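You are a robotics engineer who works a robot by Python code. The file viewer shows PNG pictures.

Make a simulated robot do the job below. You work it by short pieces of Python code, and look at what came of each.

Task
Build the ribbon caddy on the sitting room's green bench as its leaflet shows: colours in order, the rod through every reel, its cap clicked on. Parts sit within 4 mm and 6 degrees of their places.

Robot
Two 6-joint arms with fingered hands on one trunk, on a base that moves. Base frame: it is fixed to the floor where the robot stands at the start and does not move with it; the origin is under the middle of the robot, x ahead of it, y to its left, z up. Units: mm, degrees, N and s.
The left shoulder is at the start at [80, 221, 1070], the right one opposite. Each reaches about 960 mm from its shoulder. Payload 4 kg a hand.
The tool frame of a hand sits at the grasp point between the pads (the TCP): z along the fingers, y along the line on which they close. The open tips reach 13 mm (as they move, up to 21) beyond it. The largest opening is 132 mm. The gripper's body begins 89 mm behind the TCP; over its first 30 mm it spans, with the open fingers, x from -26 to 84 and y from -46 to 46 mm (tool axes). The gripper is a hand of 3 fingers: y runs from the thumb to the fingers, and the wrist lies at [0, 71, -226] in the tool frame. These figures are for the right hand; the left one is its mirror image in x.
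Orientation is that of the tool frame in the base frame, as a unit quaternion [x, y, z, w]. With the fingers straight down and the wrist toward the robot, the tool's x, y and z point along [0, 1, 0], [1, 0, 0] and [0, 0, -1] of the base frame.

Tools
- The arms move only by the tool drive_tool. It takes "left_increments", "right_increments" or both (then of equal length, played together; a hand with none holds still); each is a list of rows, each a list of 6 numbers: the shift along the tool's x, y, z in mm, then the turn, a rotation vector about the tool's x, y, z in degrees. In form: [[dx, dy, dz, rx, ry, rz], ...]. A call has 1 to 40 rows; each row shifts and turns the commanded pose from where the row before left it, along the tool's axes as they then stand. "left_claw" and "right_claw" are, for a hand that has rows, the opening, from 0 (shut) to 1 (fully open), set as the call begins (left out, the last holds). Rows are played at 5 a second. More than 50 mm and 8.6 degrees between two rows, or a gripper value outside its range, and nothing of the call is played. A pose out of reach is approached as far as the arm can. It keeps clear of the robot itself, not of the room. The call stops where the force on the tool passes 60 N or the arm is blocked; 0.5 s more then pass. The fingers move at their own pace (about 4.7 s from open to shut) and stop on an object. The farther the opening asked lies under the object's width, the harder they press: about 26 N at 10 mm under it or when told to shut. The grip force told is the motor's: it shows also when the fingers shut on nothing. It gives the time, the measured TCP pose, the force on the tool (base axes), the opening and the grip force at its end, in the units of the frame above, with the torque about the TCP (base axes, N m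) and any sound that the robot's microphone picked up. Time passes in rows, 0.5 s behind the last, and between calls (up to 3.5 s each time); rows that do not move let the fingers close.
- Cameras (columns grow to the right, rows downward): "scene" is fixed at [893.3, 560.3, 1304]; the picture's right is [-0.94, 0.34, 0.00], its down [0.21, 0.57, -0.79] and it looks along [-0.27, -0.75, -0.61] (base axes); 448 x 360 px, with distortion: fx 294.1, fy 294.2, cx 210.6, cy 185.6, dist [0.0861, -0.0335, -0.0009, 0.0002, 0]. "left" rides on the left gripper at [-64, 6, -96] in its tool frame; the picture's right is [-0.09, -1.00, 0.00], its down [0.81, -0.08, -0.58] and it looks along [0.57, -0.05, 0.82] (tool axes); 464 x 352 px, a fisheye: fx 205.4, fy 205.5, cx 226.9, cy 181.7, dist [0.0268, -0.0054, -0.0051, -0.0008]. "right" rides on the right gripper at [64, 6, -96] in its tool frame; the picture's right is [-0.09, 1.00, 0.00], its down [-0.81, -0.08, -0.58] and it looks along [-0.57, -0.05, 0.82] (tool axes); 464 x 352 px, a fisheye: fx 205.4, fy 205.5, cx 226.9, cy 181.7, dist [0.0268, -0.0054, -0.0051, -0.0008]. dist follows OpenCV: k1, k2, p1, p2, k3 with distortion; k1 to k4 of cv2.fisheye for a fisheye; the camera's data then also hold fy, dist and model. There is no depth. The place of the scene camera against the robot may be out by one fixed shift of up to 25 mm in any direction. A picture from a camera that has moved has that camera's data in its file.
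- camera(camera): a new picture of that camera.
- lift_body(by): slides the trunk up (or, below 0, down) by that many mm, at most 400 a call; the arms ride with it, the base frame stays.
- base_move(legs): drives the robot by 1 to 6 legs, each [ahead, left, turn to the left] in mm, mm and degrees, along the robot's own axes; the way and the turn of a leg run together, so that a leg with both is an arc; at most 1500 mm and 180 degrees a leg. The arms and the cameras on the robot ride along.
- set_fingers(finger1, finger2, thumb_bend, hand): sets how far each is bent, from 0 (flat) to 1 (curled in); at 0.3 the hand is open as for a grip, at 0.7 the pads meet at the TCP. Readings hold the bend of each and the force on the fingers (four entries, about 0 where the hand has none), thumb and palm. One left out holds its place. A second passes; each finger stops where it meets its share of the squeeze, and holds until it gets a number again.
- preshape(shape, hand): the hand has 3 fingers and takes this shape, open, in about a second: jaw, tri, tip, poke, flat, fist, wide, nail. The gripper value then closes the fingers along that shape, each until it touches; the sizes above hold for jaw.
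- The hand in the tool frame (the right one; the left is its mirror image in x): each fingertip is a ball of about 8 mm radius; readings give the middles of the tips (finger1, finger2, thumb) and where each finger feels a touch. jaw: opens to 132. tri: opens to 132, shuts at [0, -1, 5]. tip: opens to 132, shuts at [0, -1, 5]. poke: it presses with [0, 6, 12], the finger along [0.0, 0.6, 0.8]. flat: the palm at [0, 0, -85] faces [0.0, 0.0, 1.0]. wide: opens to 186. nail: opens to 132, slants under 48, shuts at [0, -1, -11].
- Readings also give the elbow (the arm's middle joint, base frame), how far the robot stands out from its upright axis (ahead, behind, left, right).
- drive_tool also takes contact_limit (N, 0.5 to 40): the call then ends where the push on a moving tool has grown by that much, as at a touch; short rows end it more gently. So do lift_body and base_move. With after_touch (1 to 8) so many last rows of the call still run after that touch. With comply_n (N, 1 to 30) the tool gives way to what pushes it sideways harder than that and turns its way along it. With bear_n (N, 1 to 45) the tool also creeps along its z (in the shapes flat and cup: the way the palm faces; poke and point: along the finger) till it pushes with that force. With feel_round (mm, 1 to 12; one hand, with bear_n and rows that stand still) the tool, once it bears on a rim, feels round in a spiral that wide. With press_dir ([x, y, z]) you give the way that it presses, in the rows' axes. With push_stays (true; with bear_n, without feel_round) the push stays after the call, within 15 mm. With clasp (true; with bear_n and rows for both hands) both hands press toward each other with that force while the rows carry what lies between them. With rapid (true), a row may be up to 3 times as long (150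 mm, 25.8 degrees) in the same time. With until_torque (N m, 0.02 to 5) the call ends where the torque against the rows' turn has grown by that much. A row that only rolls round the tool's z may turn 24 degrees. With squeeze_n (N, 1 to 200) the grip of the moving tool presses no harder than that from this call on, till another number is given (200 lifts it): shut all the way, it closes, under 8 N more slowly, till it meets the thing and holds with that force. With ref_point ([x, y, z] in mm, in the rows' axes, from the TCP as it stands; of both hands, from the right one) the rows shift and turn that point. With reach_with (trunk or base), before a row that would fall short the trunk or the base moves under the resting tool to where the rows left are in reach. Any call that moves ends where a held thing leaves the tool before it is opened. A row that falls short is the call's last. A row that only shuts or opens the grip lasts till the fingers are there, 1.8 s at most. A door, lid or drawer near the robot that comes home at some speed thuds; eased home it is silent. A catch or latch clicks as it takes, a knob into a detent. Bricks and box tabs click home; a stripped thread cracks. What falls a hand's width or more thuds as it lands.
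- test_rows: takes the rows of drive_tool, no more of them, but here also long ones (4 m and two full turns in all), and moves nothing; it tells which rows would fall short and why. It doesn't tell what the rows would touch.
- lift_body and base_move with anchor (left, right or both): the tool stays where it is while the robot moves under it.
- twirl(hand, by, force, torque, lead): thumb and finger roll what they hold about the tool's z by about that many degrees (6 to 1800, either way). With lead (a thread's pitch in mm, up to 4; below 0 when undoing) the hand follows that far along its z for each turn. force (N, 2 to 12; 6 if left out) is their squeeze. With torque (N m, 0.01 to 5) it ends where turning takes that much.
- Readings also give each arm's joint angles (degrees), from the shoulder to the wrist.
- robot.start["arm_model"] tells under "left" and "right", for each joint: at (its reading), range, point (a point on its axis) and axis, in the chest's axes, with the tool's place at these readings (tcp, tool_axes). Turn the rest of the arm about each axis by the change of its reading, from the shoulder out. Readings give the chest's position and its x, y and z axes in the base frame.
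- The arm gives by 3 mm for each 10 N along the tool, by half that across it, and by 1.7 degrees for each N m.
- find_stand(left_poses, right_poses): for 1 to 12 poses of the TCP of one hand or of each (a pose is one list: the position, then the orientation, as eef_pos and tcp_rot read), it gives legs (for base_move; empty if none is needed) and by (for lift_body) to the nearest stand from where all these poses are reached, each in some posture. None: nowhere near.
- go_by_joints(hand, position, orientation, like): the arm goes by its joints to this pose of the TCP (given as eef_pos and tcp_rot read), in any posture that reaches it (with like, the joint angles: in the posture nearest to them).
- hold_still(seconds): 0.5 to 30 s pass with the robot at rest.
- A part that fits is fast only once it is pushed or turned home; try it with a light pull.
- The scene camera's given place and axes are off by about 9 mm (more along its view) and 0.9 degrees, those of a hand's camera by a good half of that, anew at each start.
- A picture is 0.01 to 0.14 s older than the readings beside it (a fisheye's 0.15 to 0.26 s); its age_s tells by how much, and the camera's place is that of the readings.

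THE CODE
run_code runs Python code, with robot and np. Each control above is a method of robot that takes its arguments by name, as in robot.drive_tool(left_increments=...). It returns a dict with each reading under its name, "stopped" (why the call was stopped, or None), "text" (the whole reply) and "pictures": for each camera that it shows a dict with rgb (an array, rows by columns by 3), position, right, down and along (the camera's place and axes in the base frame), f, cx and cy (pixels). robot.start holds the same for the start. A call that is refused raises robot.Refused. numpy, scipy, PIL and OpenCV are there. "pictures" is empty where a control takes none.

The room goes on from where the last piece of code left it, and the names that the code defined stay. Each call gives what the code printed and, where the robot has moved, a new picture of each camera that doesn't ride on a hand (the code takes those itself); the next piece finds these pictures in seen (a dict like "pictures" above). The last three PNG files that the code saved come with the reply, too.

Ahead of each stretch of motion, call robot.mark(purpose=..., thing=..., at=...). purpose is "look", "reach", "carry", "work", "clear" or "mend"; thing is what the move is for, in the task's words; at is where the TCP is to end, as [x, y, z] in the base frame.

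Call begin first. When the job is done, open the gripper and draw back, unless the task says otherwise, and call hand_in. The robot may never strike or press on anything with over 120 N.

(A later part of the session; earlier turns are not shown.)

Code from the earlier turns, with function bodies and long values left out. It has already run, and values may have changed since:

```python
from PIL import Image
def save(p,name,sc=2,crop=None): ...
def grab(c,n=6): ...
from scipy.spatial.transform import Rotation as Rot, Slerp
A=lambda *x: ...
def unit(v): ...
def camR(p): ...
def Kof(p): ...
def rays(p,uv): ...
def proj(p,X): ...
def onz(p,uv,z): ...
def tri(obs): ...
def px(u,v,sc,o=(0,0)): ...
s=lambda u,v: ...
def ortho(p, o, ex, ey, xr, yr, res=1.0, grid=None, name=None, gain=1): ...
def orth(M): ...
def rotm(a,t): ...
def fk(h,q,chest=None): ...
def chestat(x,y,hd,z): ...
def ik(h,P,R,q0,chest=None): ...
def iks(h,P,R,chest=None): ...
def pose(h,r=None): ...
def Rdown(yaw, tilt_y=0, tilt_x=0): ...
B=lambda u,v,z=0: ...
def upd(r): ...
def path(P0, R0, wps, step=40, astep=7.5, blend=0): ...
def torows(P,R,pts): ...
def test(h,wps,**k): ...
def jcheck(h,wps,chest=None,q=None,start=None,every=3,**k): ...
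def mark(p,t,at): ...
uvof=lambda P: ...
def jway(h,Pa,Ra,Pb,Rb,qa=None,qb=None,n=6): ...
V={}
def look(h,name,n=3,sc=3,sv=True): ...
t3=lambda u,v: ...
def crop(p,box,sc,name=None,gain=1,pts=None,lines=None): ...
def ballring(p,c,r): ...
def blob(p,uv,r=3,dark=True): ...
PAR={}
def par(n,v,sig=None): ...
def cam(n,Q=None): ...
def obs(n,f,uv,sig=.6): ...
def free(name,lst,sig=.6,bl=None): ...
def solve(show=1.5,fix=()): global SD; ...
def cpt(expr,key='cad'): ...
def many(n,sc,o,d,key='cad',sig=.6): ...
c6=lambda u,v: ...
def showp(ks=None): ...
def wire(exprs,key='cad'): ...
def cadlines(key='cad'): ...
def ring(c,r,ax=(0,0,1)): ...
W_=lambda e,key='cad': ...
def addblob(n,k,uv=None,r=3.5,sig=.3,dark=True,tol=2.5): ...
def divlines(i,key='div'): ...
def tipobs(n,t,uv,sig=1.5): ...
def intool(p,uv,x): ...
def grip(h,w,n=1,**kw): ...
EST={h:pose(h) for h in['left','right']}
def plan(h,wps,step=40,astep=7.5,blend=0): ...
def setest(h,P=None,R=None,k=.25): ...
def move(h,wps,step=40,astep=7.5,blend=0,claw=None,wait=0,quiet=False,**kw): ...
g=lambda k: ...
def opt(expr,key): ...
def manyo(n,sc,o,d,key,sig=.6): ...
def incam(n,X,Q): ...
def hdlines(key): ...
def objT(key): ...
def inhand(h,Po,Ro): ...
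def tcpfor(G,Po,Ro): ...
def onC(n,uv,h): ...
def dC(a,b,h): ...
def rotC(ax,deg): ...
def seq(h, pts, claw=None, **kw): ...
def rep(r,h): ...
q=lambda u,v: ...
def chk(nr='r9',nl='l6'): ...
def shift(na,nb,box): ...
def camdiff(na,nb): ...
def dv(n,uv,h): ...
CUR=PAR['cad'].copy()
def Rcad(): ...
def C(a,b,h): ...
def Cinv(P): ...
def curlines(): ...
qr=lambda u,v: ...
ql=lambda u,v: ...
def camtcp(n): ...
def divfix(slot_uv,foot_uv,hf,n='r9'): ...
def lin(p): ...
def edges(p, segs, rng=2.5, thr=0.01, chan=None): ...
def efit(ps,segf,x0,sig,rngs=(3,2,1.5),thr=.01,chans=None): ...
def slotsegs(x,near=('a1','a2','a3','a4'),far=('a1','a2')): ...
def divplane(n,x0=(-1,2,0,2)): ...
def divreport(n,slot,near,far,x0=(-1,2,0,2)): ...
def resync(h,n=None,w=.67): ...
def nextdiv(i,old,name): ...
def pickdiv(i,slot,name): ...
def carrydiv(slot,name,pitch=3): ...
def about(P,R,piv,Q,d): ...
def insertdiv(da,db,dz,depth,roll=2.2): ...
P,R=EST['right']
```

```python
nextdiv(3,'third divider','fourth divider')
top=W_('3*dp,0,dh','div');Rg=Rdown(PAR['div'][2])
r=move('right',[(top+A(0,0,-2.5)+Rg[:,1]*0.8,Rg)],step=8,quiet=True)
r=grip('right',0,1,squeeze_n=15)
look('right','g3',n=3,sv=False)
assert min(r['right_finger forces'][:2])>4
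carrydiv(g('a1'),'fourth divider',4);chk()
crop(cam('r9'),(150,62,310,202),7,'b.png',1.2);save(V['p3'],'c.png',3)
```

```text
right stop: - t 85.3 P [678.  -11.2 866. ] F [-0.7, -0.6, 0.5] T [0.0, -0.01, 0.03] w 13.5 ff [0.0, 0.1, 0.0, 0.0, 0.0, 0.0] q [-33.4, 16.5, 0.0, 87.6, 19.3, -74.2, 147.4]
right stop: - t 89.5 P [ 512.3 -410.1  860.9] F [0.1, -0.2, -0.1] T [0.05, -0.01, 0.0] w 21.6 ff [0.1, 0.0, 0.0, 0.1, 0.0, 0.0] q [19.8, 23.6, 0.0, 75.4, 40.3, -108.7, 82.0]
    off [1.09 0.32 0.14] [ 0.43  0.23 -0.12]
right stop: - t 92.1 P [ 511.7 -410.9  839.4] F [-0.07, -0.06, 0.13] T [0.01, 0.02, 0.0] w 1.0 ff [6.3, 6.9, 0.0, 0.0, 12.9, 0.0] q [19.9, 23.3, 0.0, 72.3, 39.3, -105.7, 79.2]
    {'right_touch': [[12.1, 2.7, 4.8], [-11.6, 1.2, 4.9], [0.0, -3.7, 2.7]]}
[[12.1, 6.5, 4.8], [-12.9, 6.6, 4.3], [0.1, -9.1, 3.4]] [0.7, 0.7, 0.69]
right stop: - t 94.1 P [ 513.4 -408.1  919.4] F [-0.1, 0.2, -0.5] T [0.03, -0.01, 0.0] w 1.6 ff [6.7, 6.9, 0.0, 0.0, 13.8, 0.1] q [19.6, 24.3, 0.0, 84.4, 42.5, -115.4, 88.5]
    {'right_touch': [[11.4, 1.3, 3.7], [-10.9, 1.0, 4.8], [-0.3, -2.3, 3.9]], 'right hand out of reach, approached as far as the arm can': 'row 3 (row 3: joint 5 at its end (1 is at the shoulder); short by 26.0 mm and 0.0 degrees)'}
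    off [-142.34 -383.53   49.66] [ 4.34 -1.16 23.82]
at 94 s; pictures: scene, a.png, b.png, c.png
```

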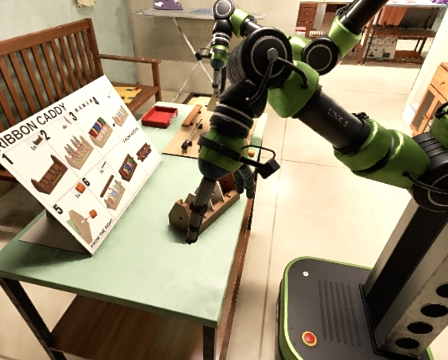

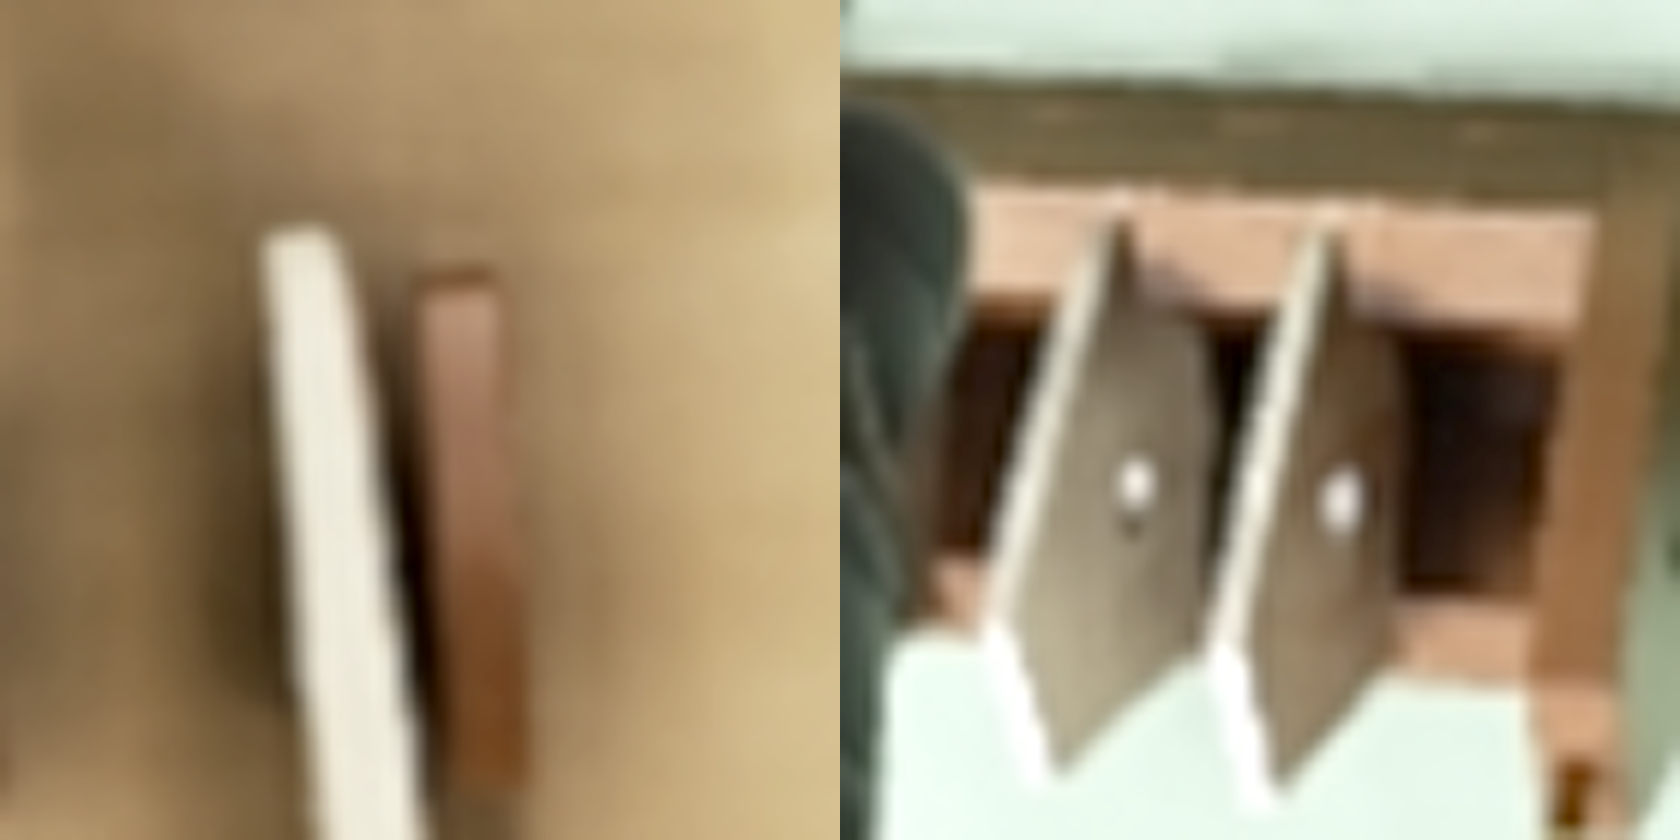

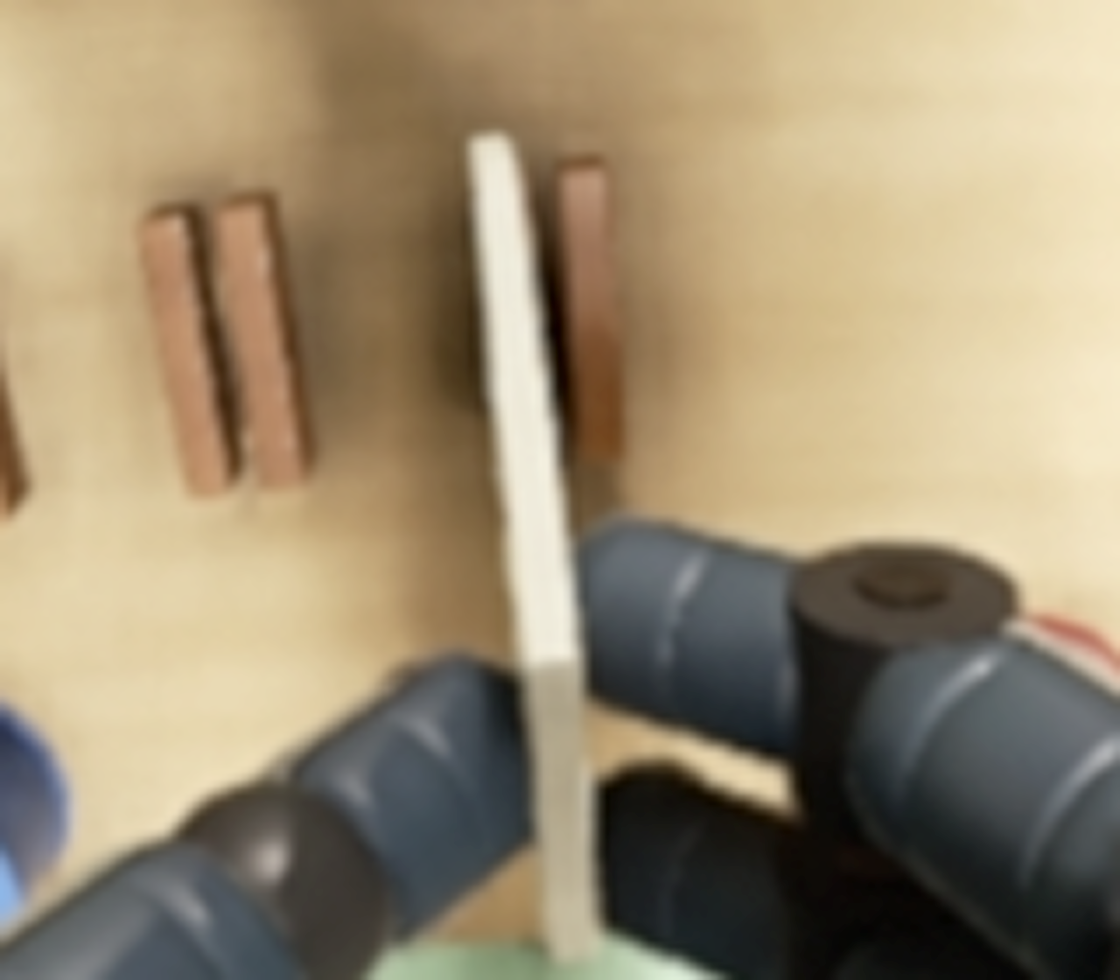

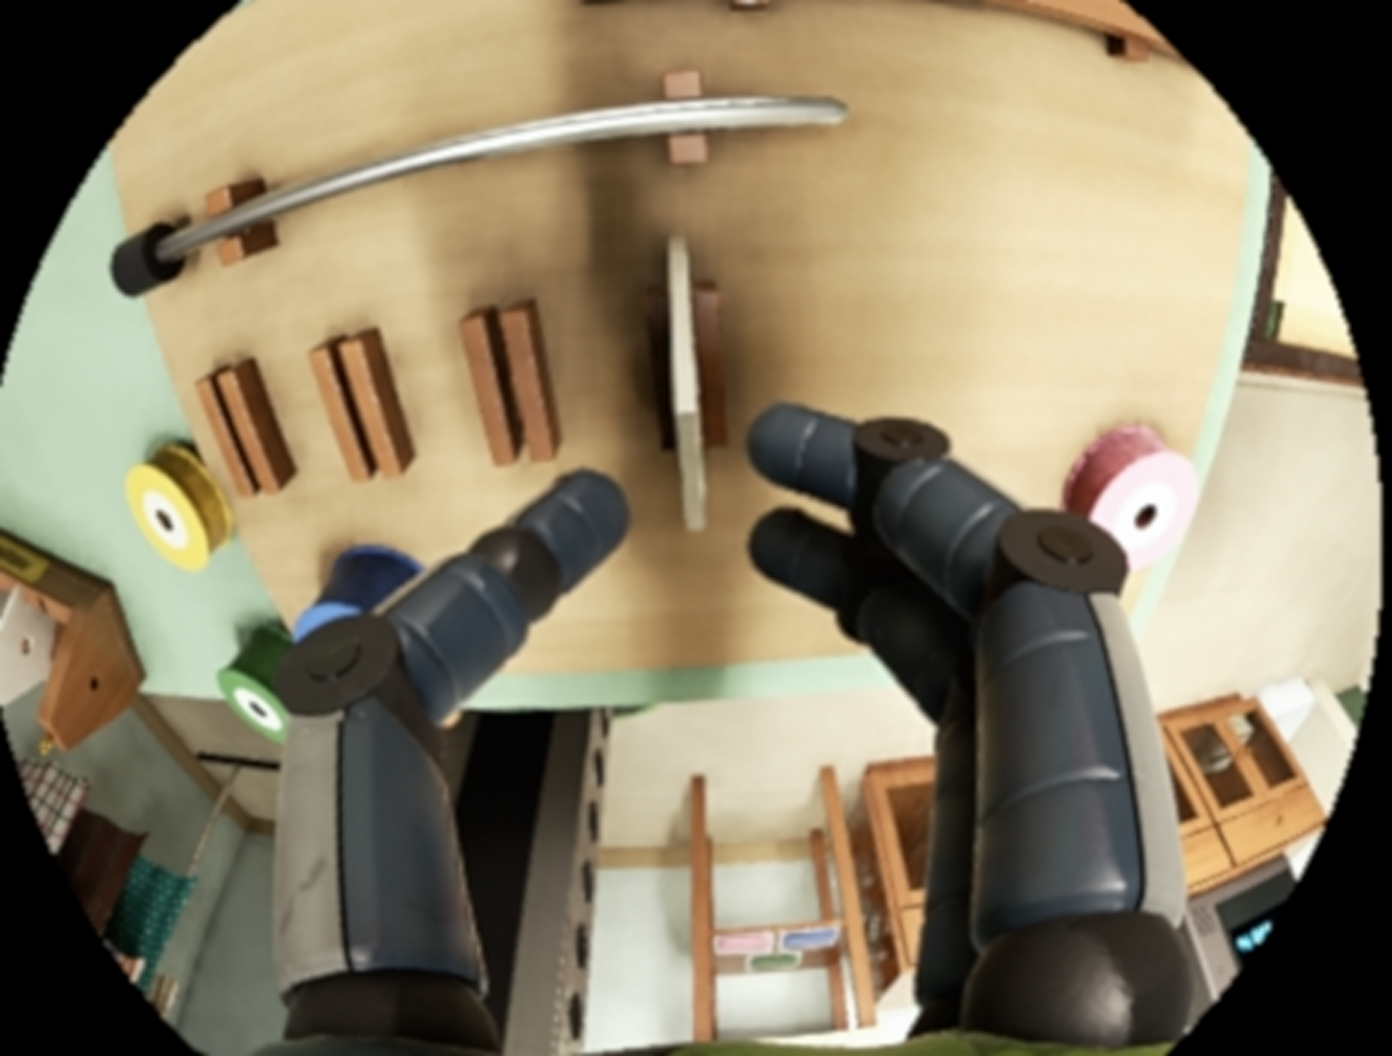

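```python
_move=move
def move(h,wps,step=40,astep=7.5,blend=0,**k):
    rows=plan(h,wps,step,astep,blend)
    if len(rows)>4:
        t=robot.test_rows(**{h+'_increments':rows if len(rows)<=40 else plan(h,wps,step*len(rows)/38,astep*len(rows)/38,blend)})['text']
        if 'every row is in reach' not in t: raise Exception(t[:500])
    return _move(h,wps,step,astep,blend,**k)
x,e,o,Rm=divplane('r9',(.3,3,0,1.9));print(x,e)
resync('right','r9')
Rp=rotC((1,0,0),-2.5)@Rdown(CUR[2]-180-.2)@Rot.from_euler('xz',[x[1],x[2]],degrees=True).as_matrix().T
r=move('right',[(C(-150,-120,195),Rp),(C(g('a1'),2,200),Rp),(C(g('a1')+1,3,109),Rp)],step=30,blend=35,wait=1)
chk()
crop(cam('r9'),(150,62,310,202),7,'b.png',1.2);print(Cinv(V['r9']['P']),Cinv(camtcp('r9')))
```

```text
[0.97 3.02 0.09 1.91] 0.188237885524533
right stop: - t 98.6 P [657.3 -27.3 868.5] F [-0.4, -0.4, 0.1] T [-0.03, 0.01, -0.02] w 0.5 ff [6.5, 7.6, 0.1, 0.0, 14.1, 0.0] q [-32.6, 11.1, 0.0, 95.1, 17.7, -72.9, 146.9]
    {'right_touch': [[12.0, 2.4, 4.1], [-10.8, 0.5, 5.2], [-0.1, -3.7, 4.0]]}
    off [ 2.67 -2.63 -0.24] [ 0.06 -0.27  0.06]
[-52.26  -0.64 108.76] [-53.45  -0.61 108.91]
at 99 s; pictures: scene, a.png, b.png
```

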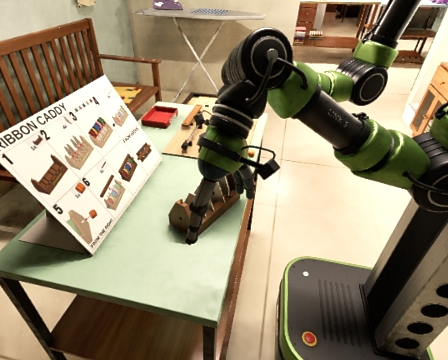

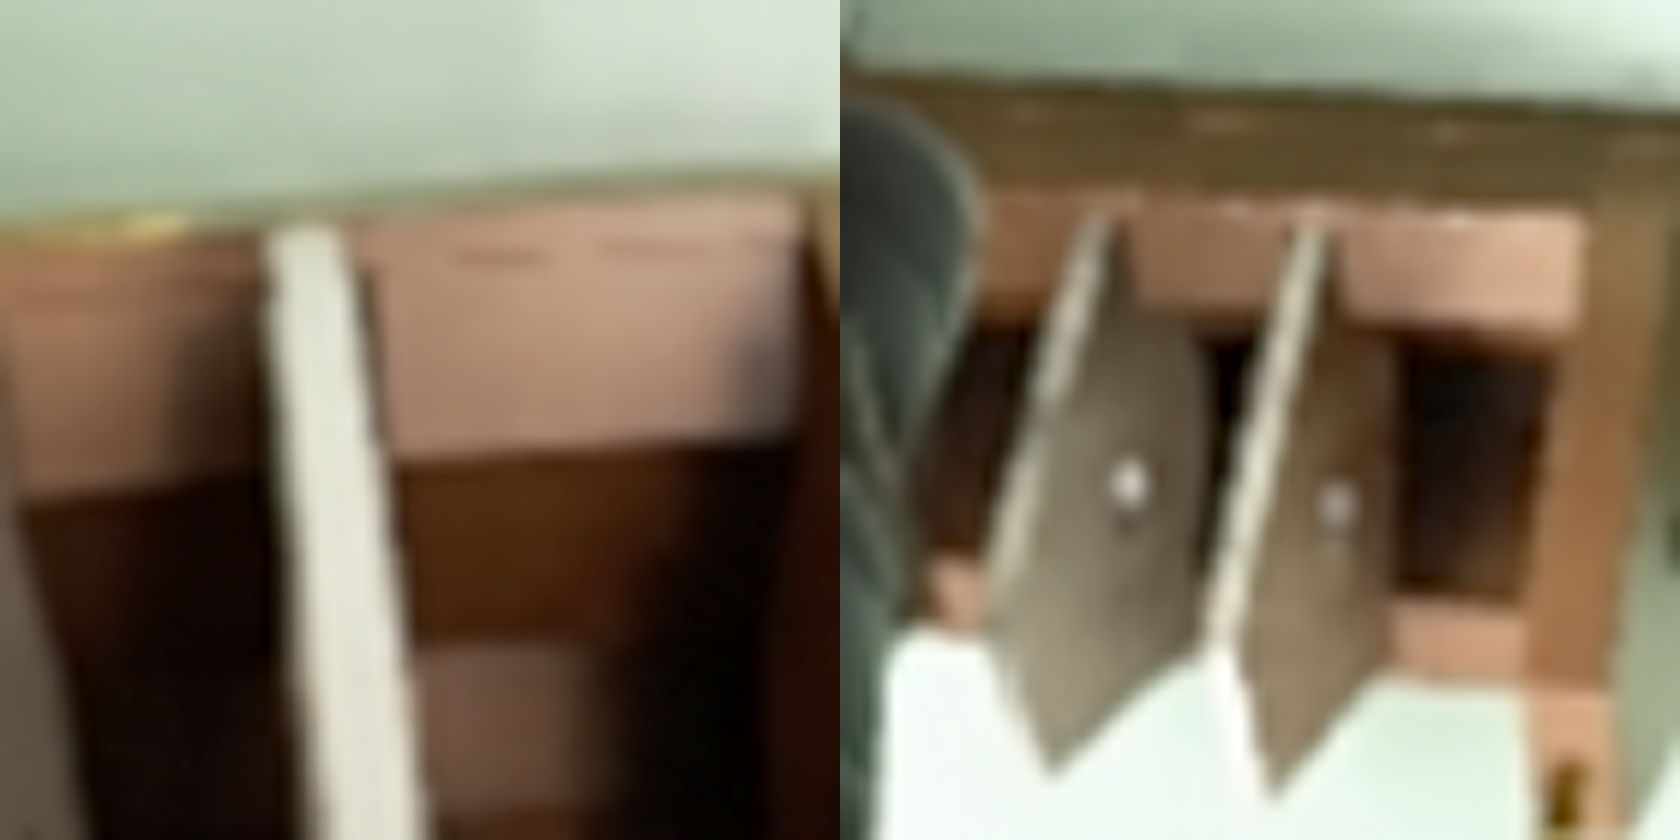

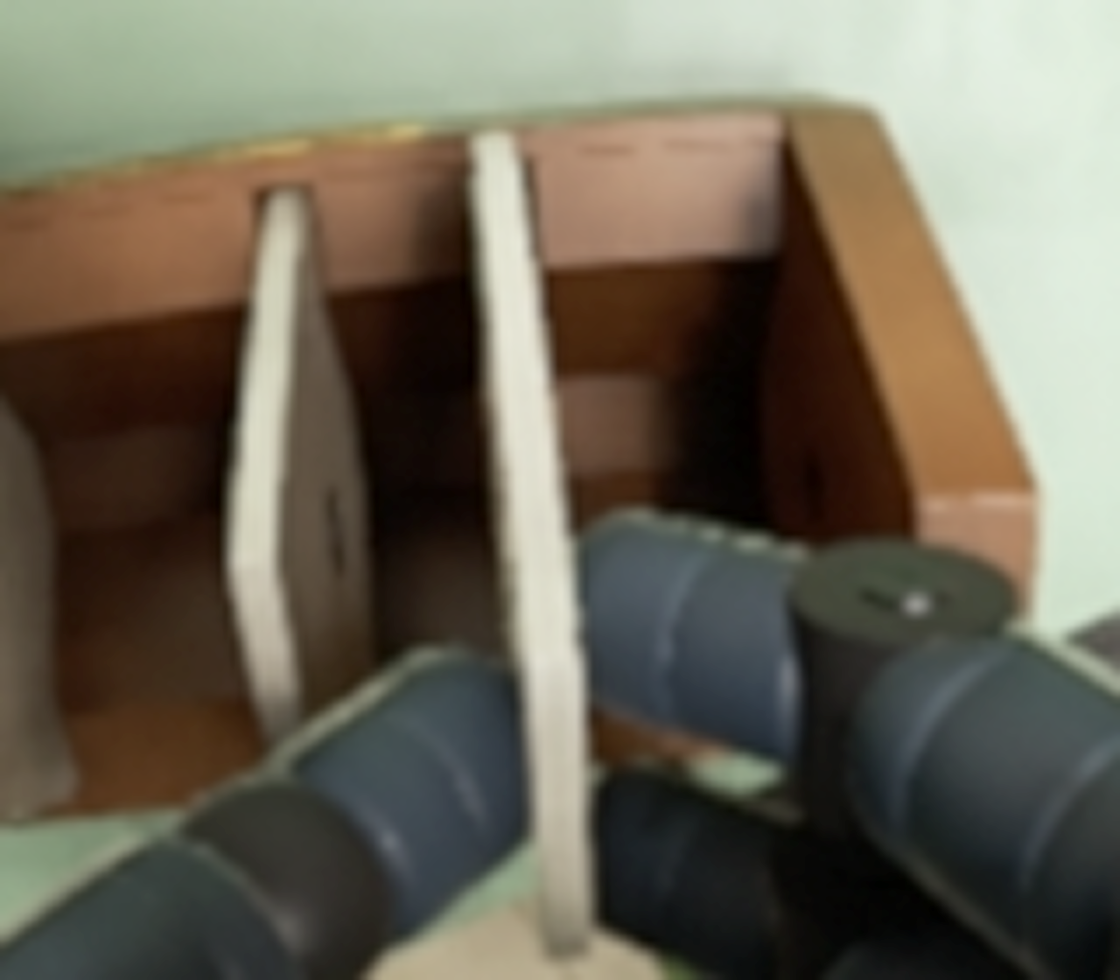

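```python
d=divfix(qr(329,270),qr(302,225),40);print(divplane('r9',(.9,3,0,1.9))[:2])
P,R=EST['right'];da=-d[0];db=-d[1]
r=seq('right',[(P+dC(da,db-2,-3),None),(P+dC(da,db-1.3,-5.5),None),(P+dC(da,db-1.2,-7),None)],contact_limit=3.5)
chk();print(Cinv(V['r9']['P']),Cinv(camtcp('r9')))
```

```text
slot [-55.48 -39.99  30.4 ] foot [-53.93 -44.09  40.  ] foot-slot [ 1.54 -4.1   9.6 ] foot in tool [40.35 -2.96 70.5 ] tilt 1.6791803209669236
(array([0.14, 3.97, 1.87, 1.87]), np.float64(0.19887867780744584))
right stop: - t 99.6 P [653.1 -25.3 861.2] F [0.6, -1.2, 0.5] T [-0.02, -0.02, -0.01] w 0.5 ff [6.5, 7.6, 0.0, 0.0, 14.1, 0.0] q [-32.7, 10.3, 0.0, 94.8, 17.7, -71.9, 146.7]
    {'right_touch': [[12.5, 2.4, 4.2], [-10.9, 1.6, 5.7], [-0.6, -3.0, 4.2]]}
[-54.78   3.27 101.46] [-55.27   3.1  102.31]
at 100 s; pictures: scene, a.png
```

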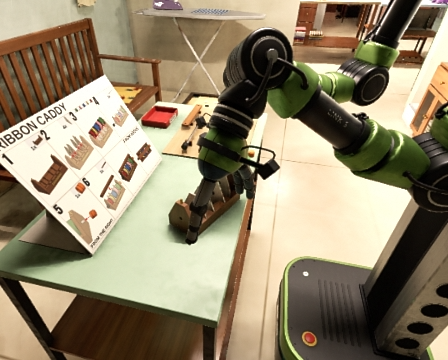

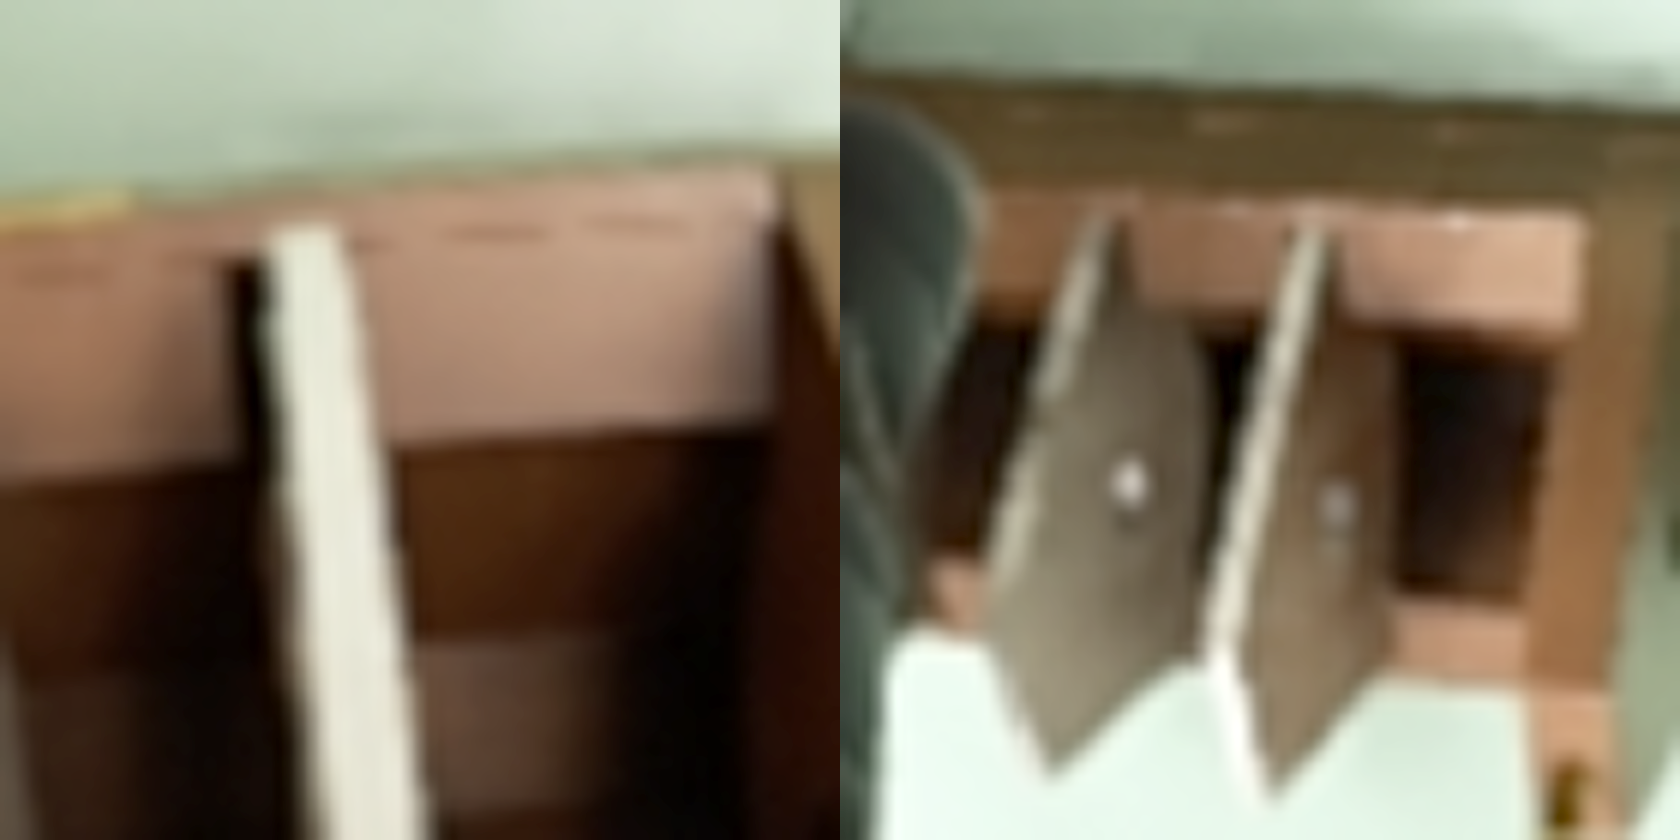

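```python
x,e,o,Rm=divplane('r9',(.5,3.5,1.5,1.9));nn=-Rm[:,1]@Rcad();print(x,e,np.degrees(nn[1]),-np.degrees(nn[2]))
P,R=EST['right'];ft=P+R@A(0,-3,70)
r=seq('right',[about(P,R,ft,rotC((0,0,1),.8),dC(.2,1.3,-.4)),about(P,R,ft,rotC((0,0,1),1.5),dC(.4,2.7,-.8))])
chk()
```

```text
[0.2  3.91 1.77 1.87] 0.17702192508688175 -1.7678531081818203 -1.2309573059054253
right stop: - t 100.5 P [651.2 -24.2 859.9] F [-0.3, -0.1, 0.3] T [-0.01, -0.02, 0.03] w 0.5 ff [6.6, 7.4, 0.1, 0.0, 14.1, 0.0] q [-32.8, 10.2, 0.0, 94.8, 18.3, -72.2, 145.6]
    {'right_touch': [[12.0, 2.6, 4.2], [-10.6, 1.6, 5.5], [-0.2, -3.8, 3.5]]}
at 101 s; pictures: scene, a.png
```

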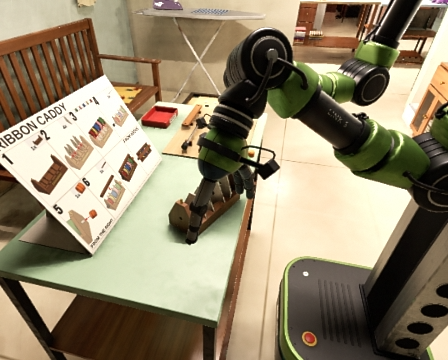

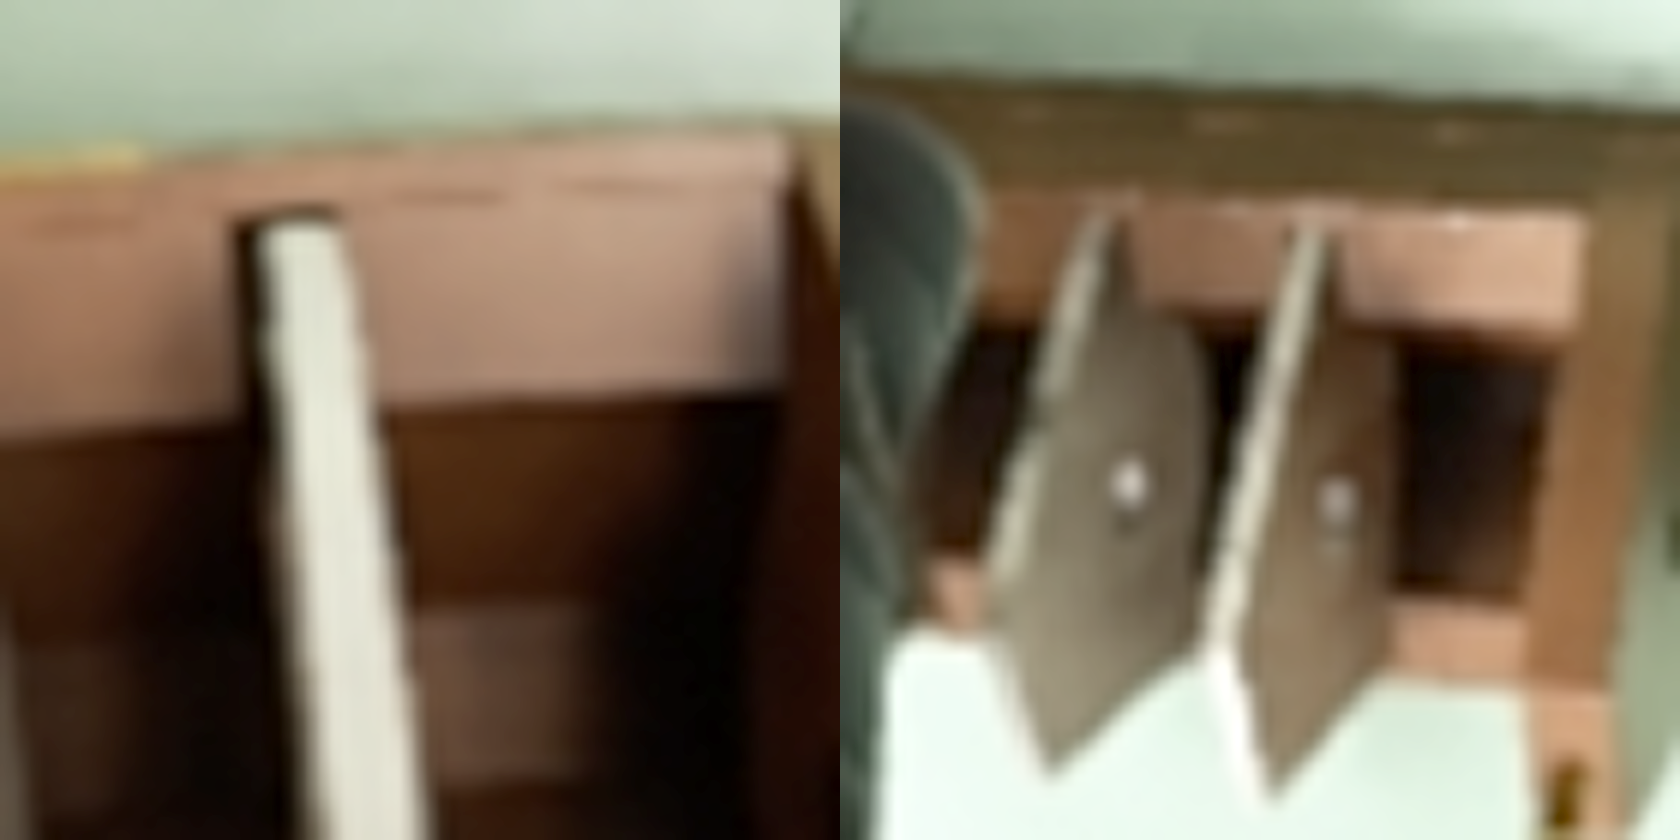

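```python
P,R=EST['right'];ft=P+R@A(0,-3,70)
at=lambda a,b,h,ro:about(P,R,ft,rotC((1,0,0),ro),dC(a,b,-h))
r=seq('right',[at(.9,0,0,0),at(.9,-.1,.6,0),at(.9,-.2,2,0),at(.9,-.2,4,.3),at(.9,-.3,6.5,1.2),at(.9,-.4,9,2),at(.9,-.4,12,2.3),at(.9,-.4,14,2.3)],contact_limit=3.5)
print(Cinv(EST['right'][0]));chk()
```

```text
right stop: - t 102.6 P [654.6 -26.6 846.1] F [0.8, -0.4, -1.2] T [-0.01, 0.01, -0.02] w 0.5 ff [6.5, 7.4, 0.0, 0.0, 14.1, 0.0] q [-31.5, 11.1, 0.0, 91.2, 21.1, -71.3, 144.3]
    {'right_touch': [[11.9, 2.9, 3.9], [-11.0, 1.0, 4.7], [-0.4, -2.5, 3.9]]}
[-53.84   3.    86.75]
at 103 s; pictures: scene, a.png
```

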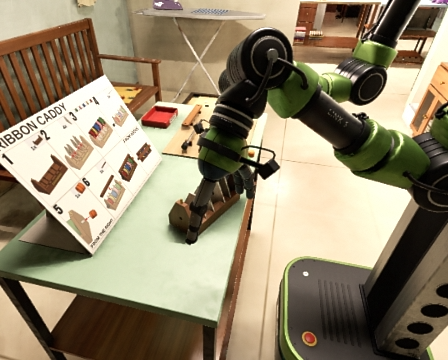

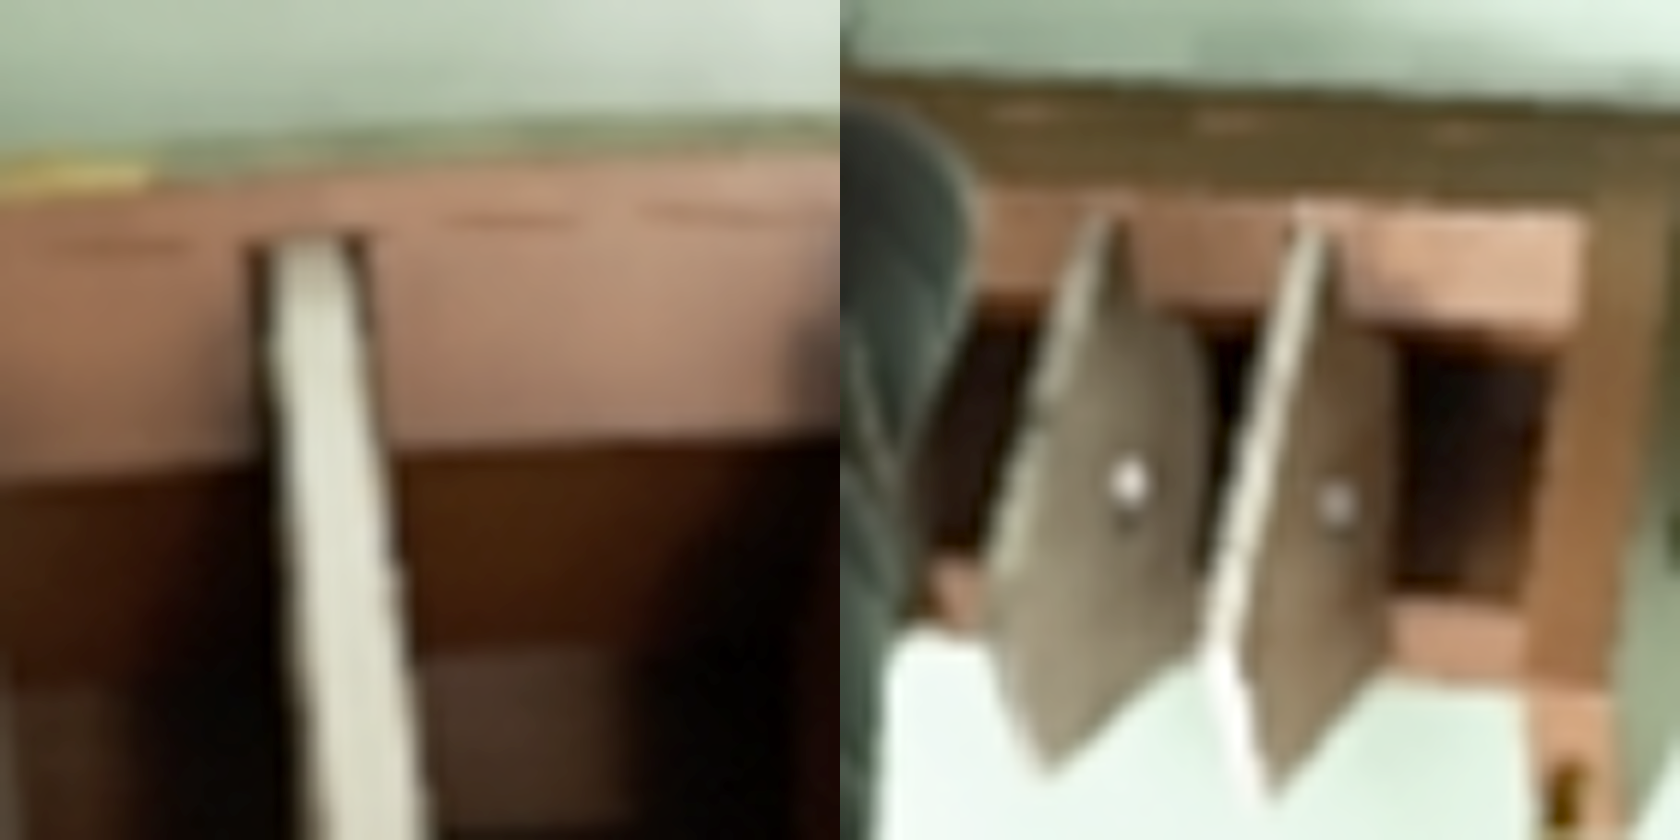

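```python
P,R=EST['right'];mark('clear','fourth divider',P+A(0,0,55))
seq('right',[(P+A(0,0,z),None) for z in (.5,2.5,7,16,34,55)],claw=14/132)
look('right','r12',n=5,sv=False);resync('right','r12')
def seated(k,da=0): return [[C(g(k)+da+t,b,h) for b,h in[(-39.4,30),(-14,86.5),(14,86.5),(39.4,30)]] for t in(-2,2)]
crop(cam('r12'),(90,55,320,205),6,'a.png',1.3,lines=curlines()[:4]+sum([seated(k) for k in['a1','a2','a3','a4']],[]));
```

```text
right stop: - t 105.2 P [654.2 -25.6 900.8] F [0.2, 0.3, 0.2] T [0.04, -0.04, 0.0] w 15.7 ff [0.1, 0.1, 0.1, 0.0, 0.1, 0.0] q [-31.6, 12.6, 0.0, 98.5, 20.2, -79.4, 147.6]
at 105 s; pictures: scene, a.png
```

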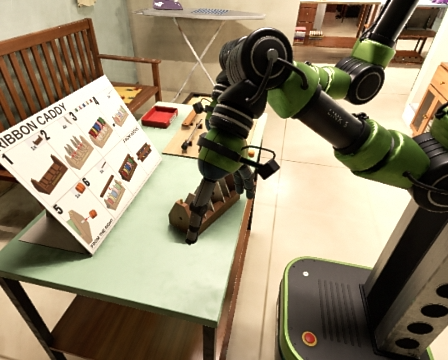

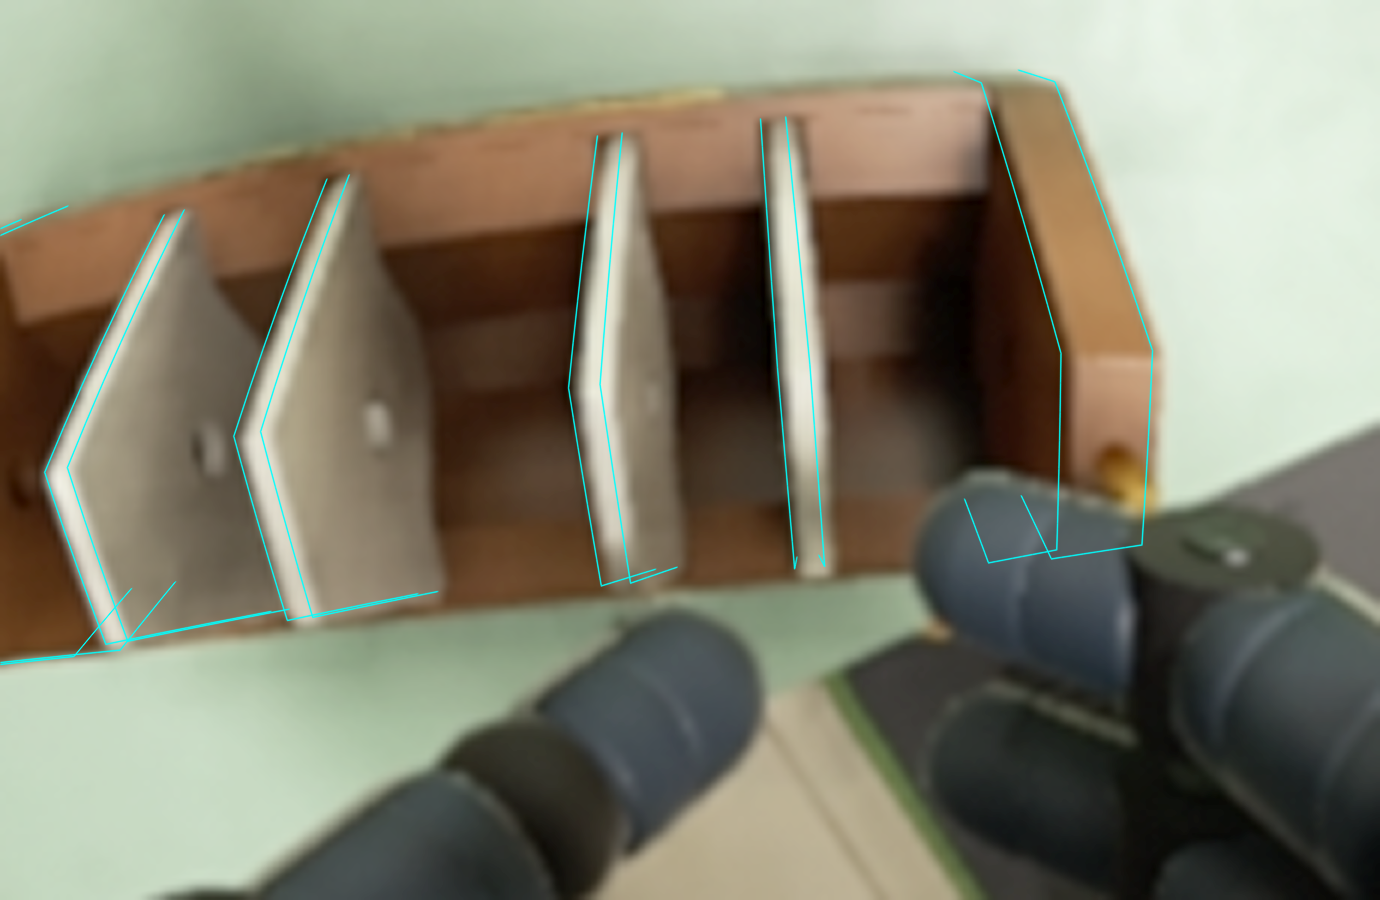

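```python
for n,ks in [('r11',['yellow','blue','red','pink']),('p2',['yellow','red','pink']),('p3',['yellow','green','pink']),('g1',['yellow','blue','red','pink']),('g2',['yellow','pink']),('g3',['yellow','pink','green'])]:
    for k in ks:
        D=np.linalg.norm(cam(n)['position']-PAR[k]);addblob(n,k,None,float(np.clip(1050/D,3,6.5)))
solve(show=2);showp(['cam_right','zt','green','blue','yellow','red','pink','cad'])
def around(n,X,half,sc,**k):
    u=proj(cam(n),X)[0].round().astype(int);u=np.clip(u,half,[464-half,352-half] if V[n]['hand']!='scene' else [448-half,360-half])
    return crop(cam(n),(u[0]-half,u[1]-half,u[0]+half,u[1]+half),sc,**k)
RW=dict(yellow=19,pink=24,red=29,green=34,blue=39)
rl=lambda k:[ring(PAR[k],28),ring(PAR[k]-A(0,0,RW[k]),28)]
ims=[around(n,PAR[k]-A(0,0,RW[k]/2),40,6,gain=1.4,lines=rl(k)) for n,k in[('g1','yellow'),('g2','yellow'),('r4','green'),('r11','blue'),('g1','red'),('g2','pink')]]
Image.fromarray(np.vstack([np.hstack(ims[:3]),np.hstack(ims[3:])])).save('a.png')
capP=tri([(cam('r3'),c6(551,1048)),(cam('s0'),s(1048,555)),(cam('r2'),t3(818,189))]);print(capP)
ims=[around(n,capP[0]-A(0,0,8),14,16,gain=1.2,lines=[ring(capP[0],10),ring(np.r_[capP[0][:2],g('zt')],10)]) for n in['r3','r4','r11','s0','l1','l2']]
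Image.fromarray(np.vstack([np.hstack(ims[:3]),np.hstack(ims[3:])])).save('b.png')
```

```text
skip p2 red [352.84 202.58] [341.96 192.24]
rms 0.5712247091072418
r6 hd1:0,-dw,ds-dhh [1.12 1.67]
cam_right [-1.24  1.2   3.08 -0.43  0.3  -0.29] [0.64 0.83 1.49 0.09 0.08 0.08]
zt [760.02] [1.67]
green [ 528.44 -148.73  796.51] [0.71 0.63 1.56]
blue [ 515.52 -247.28  804.82] [0.74 0.63 1.59]
yellow [ 616.36 -203.89  781.2 ] [0.67 0.65 1.54]
red [ 382.13 -429.58  794.04] [1.4  0.83 1.78]
pink [ 366.01 -521.67  789.38] [1.11 0.84 1.73]
cad [698.85  -0.61  31.88] [0.77 0.77 0.11]
(array([ 460.55, -211.82,  775.61]), [0.6, 0.7, 0.8])
at 105 s; pictures: a.png, b.png
```

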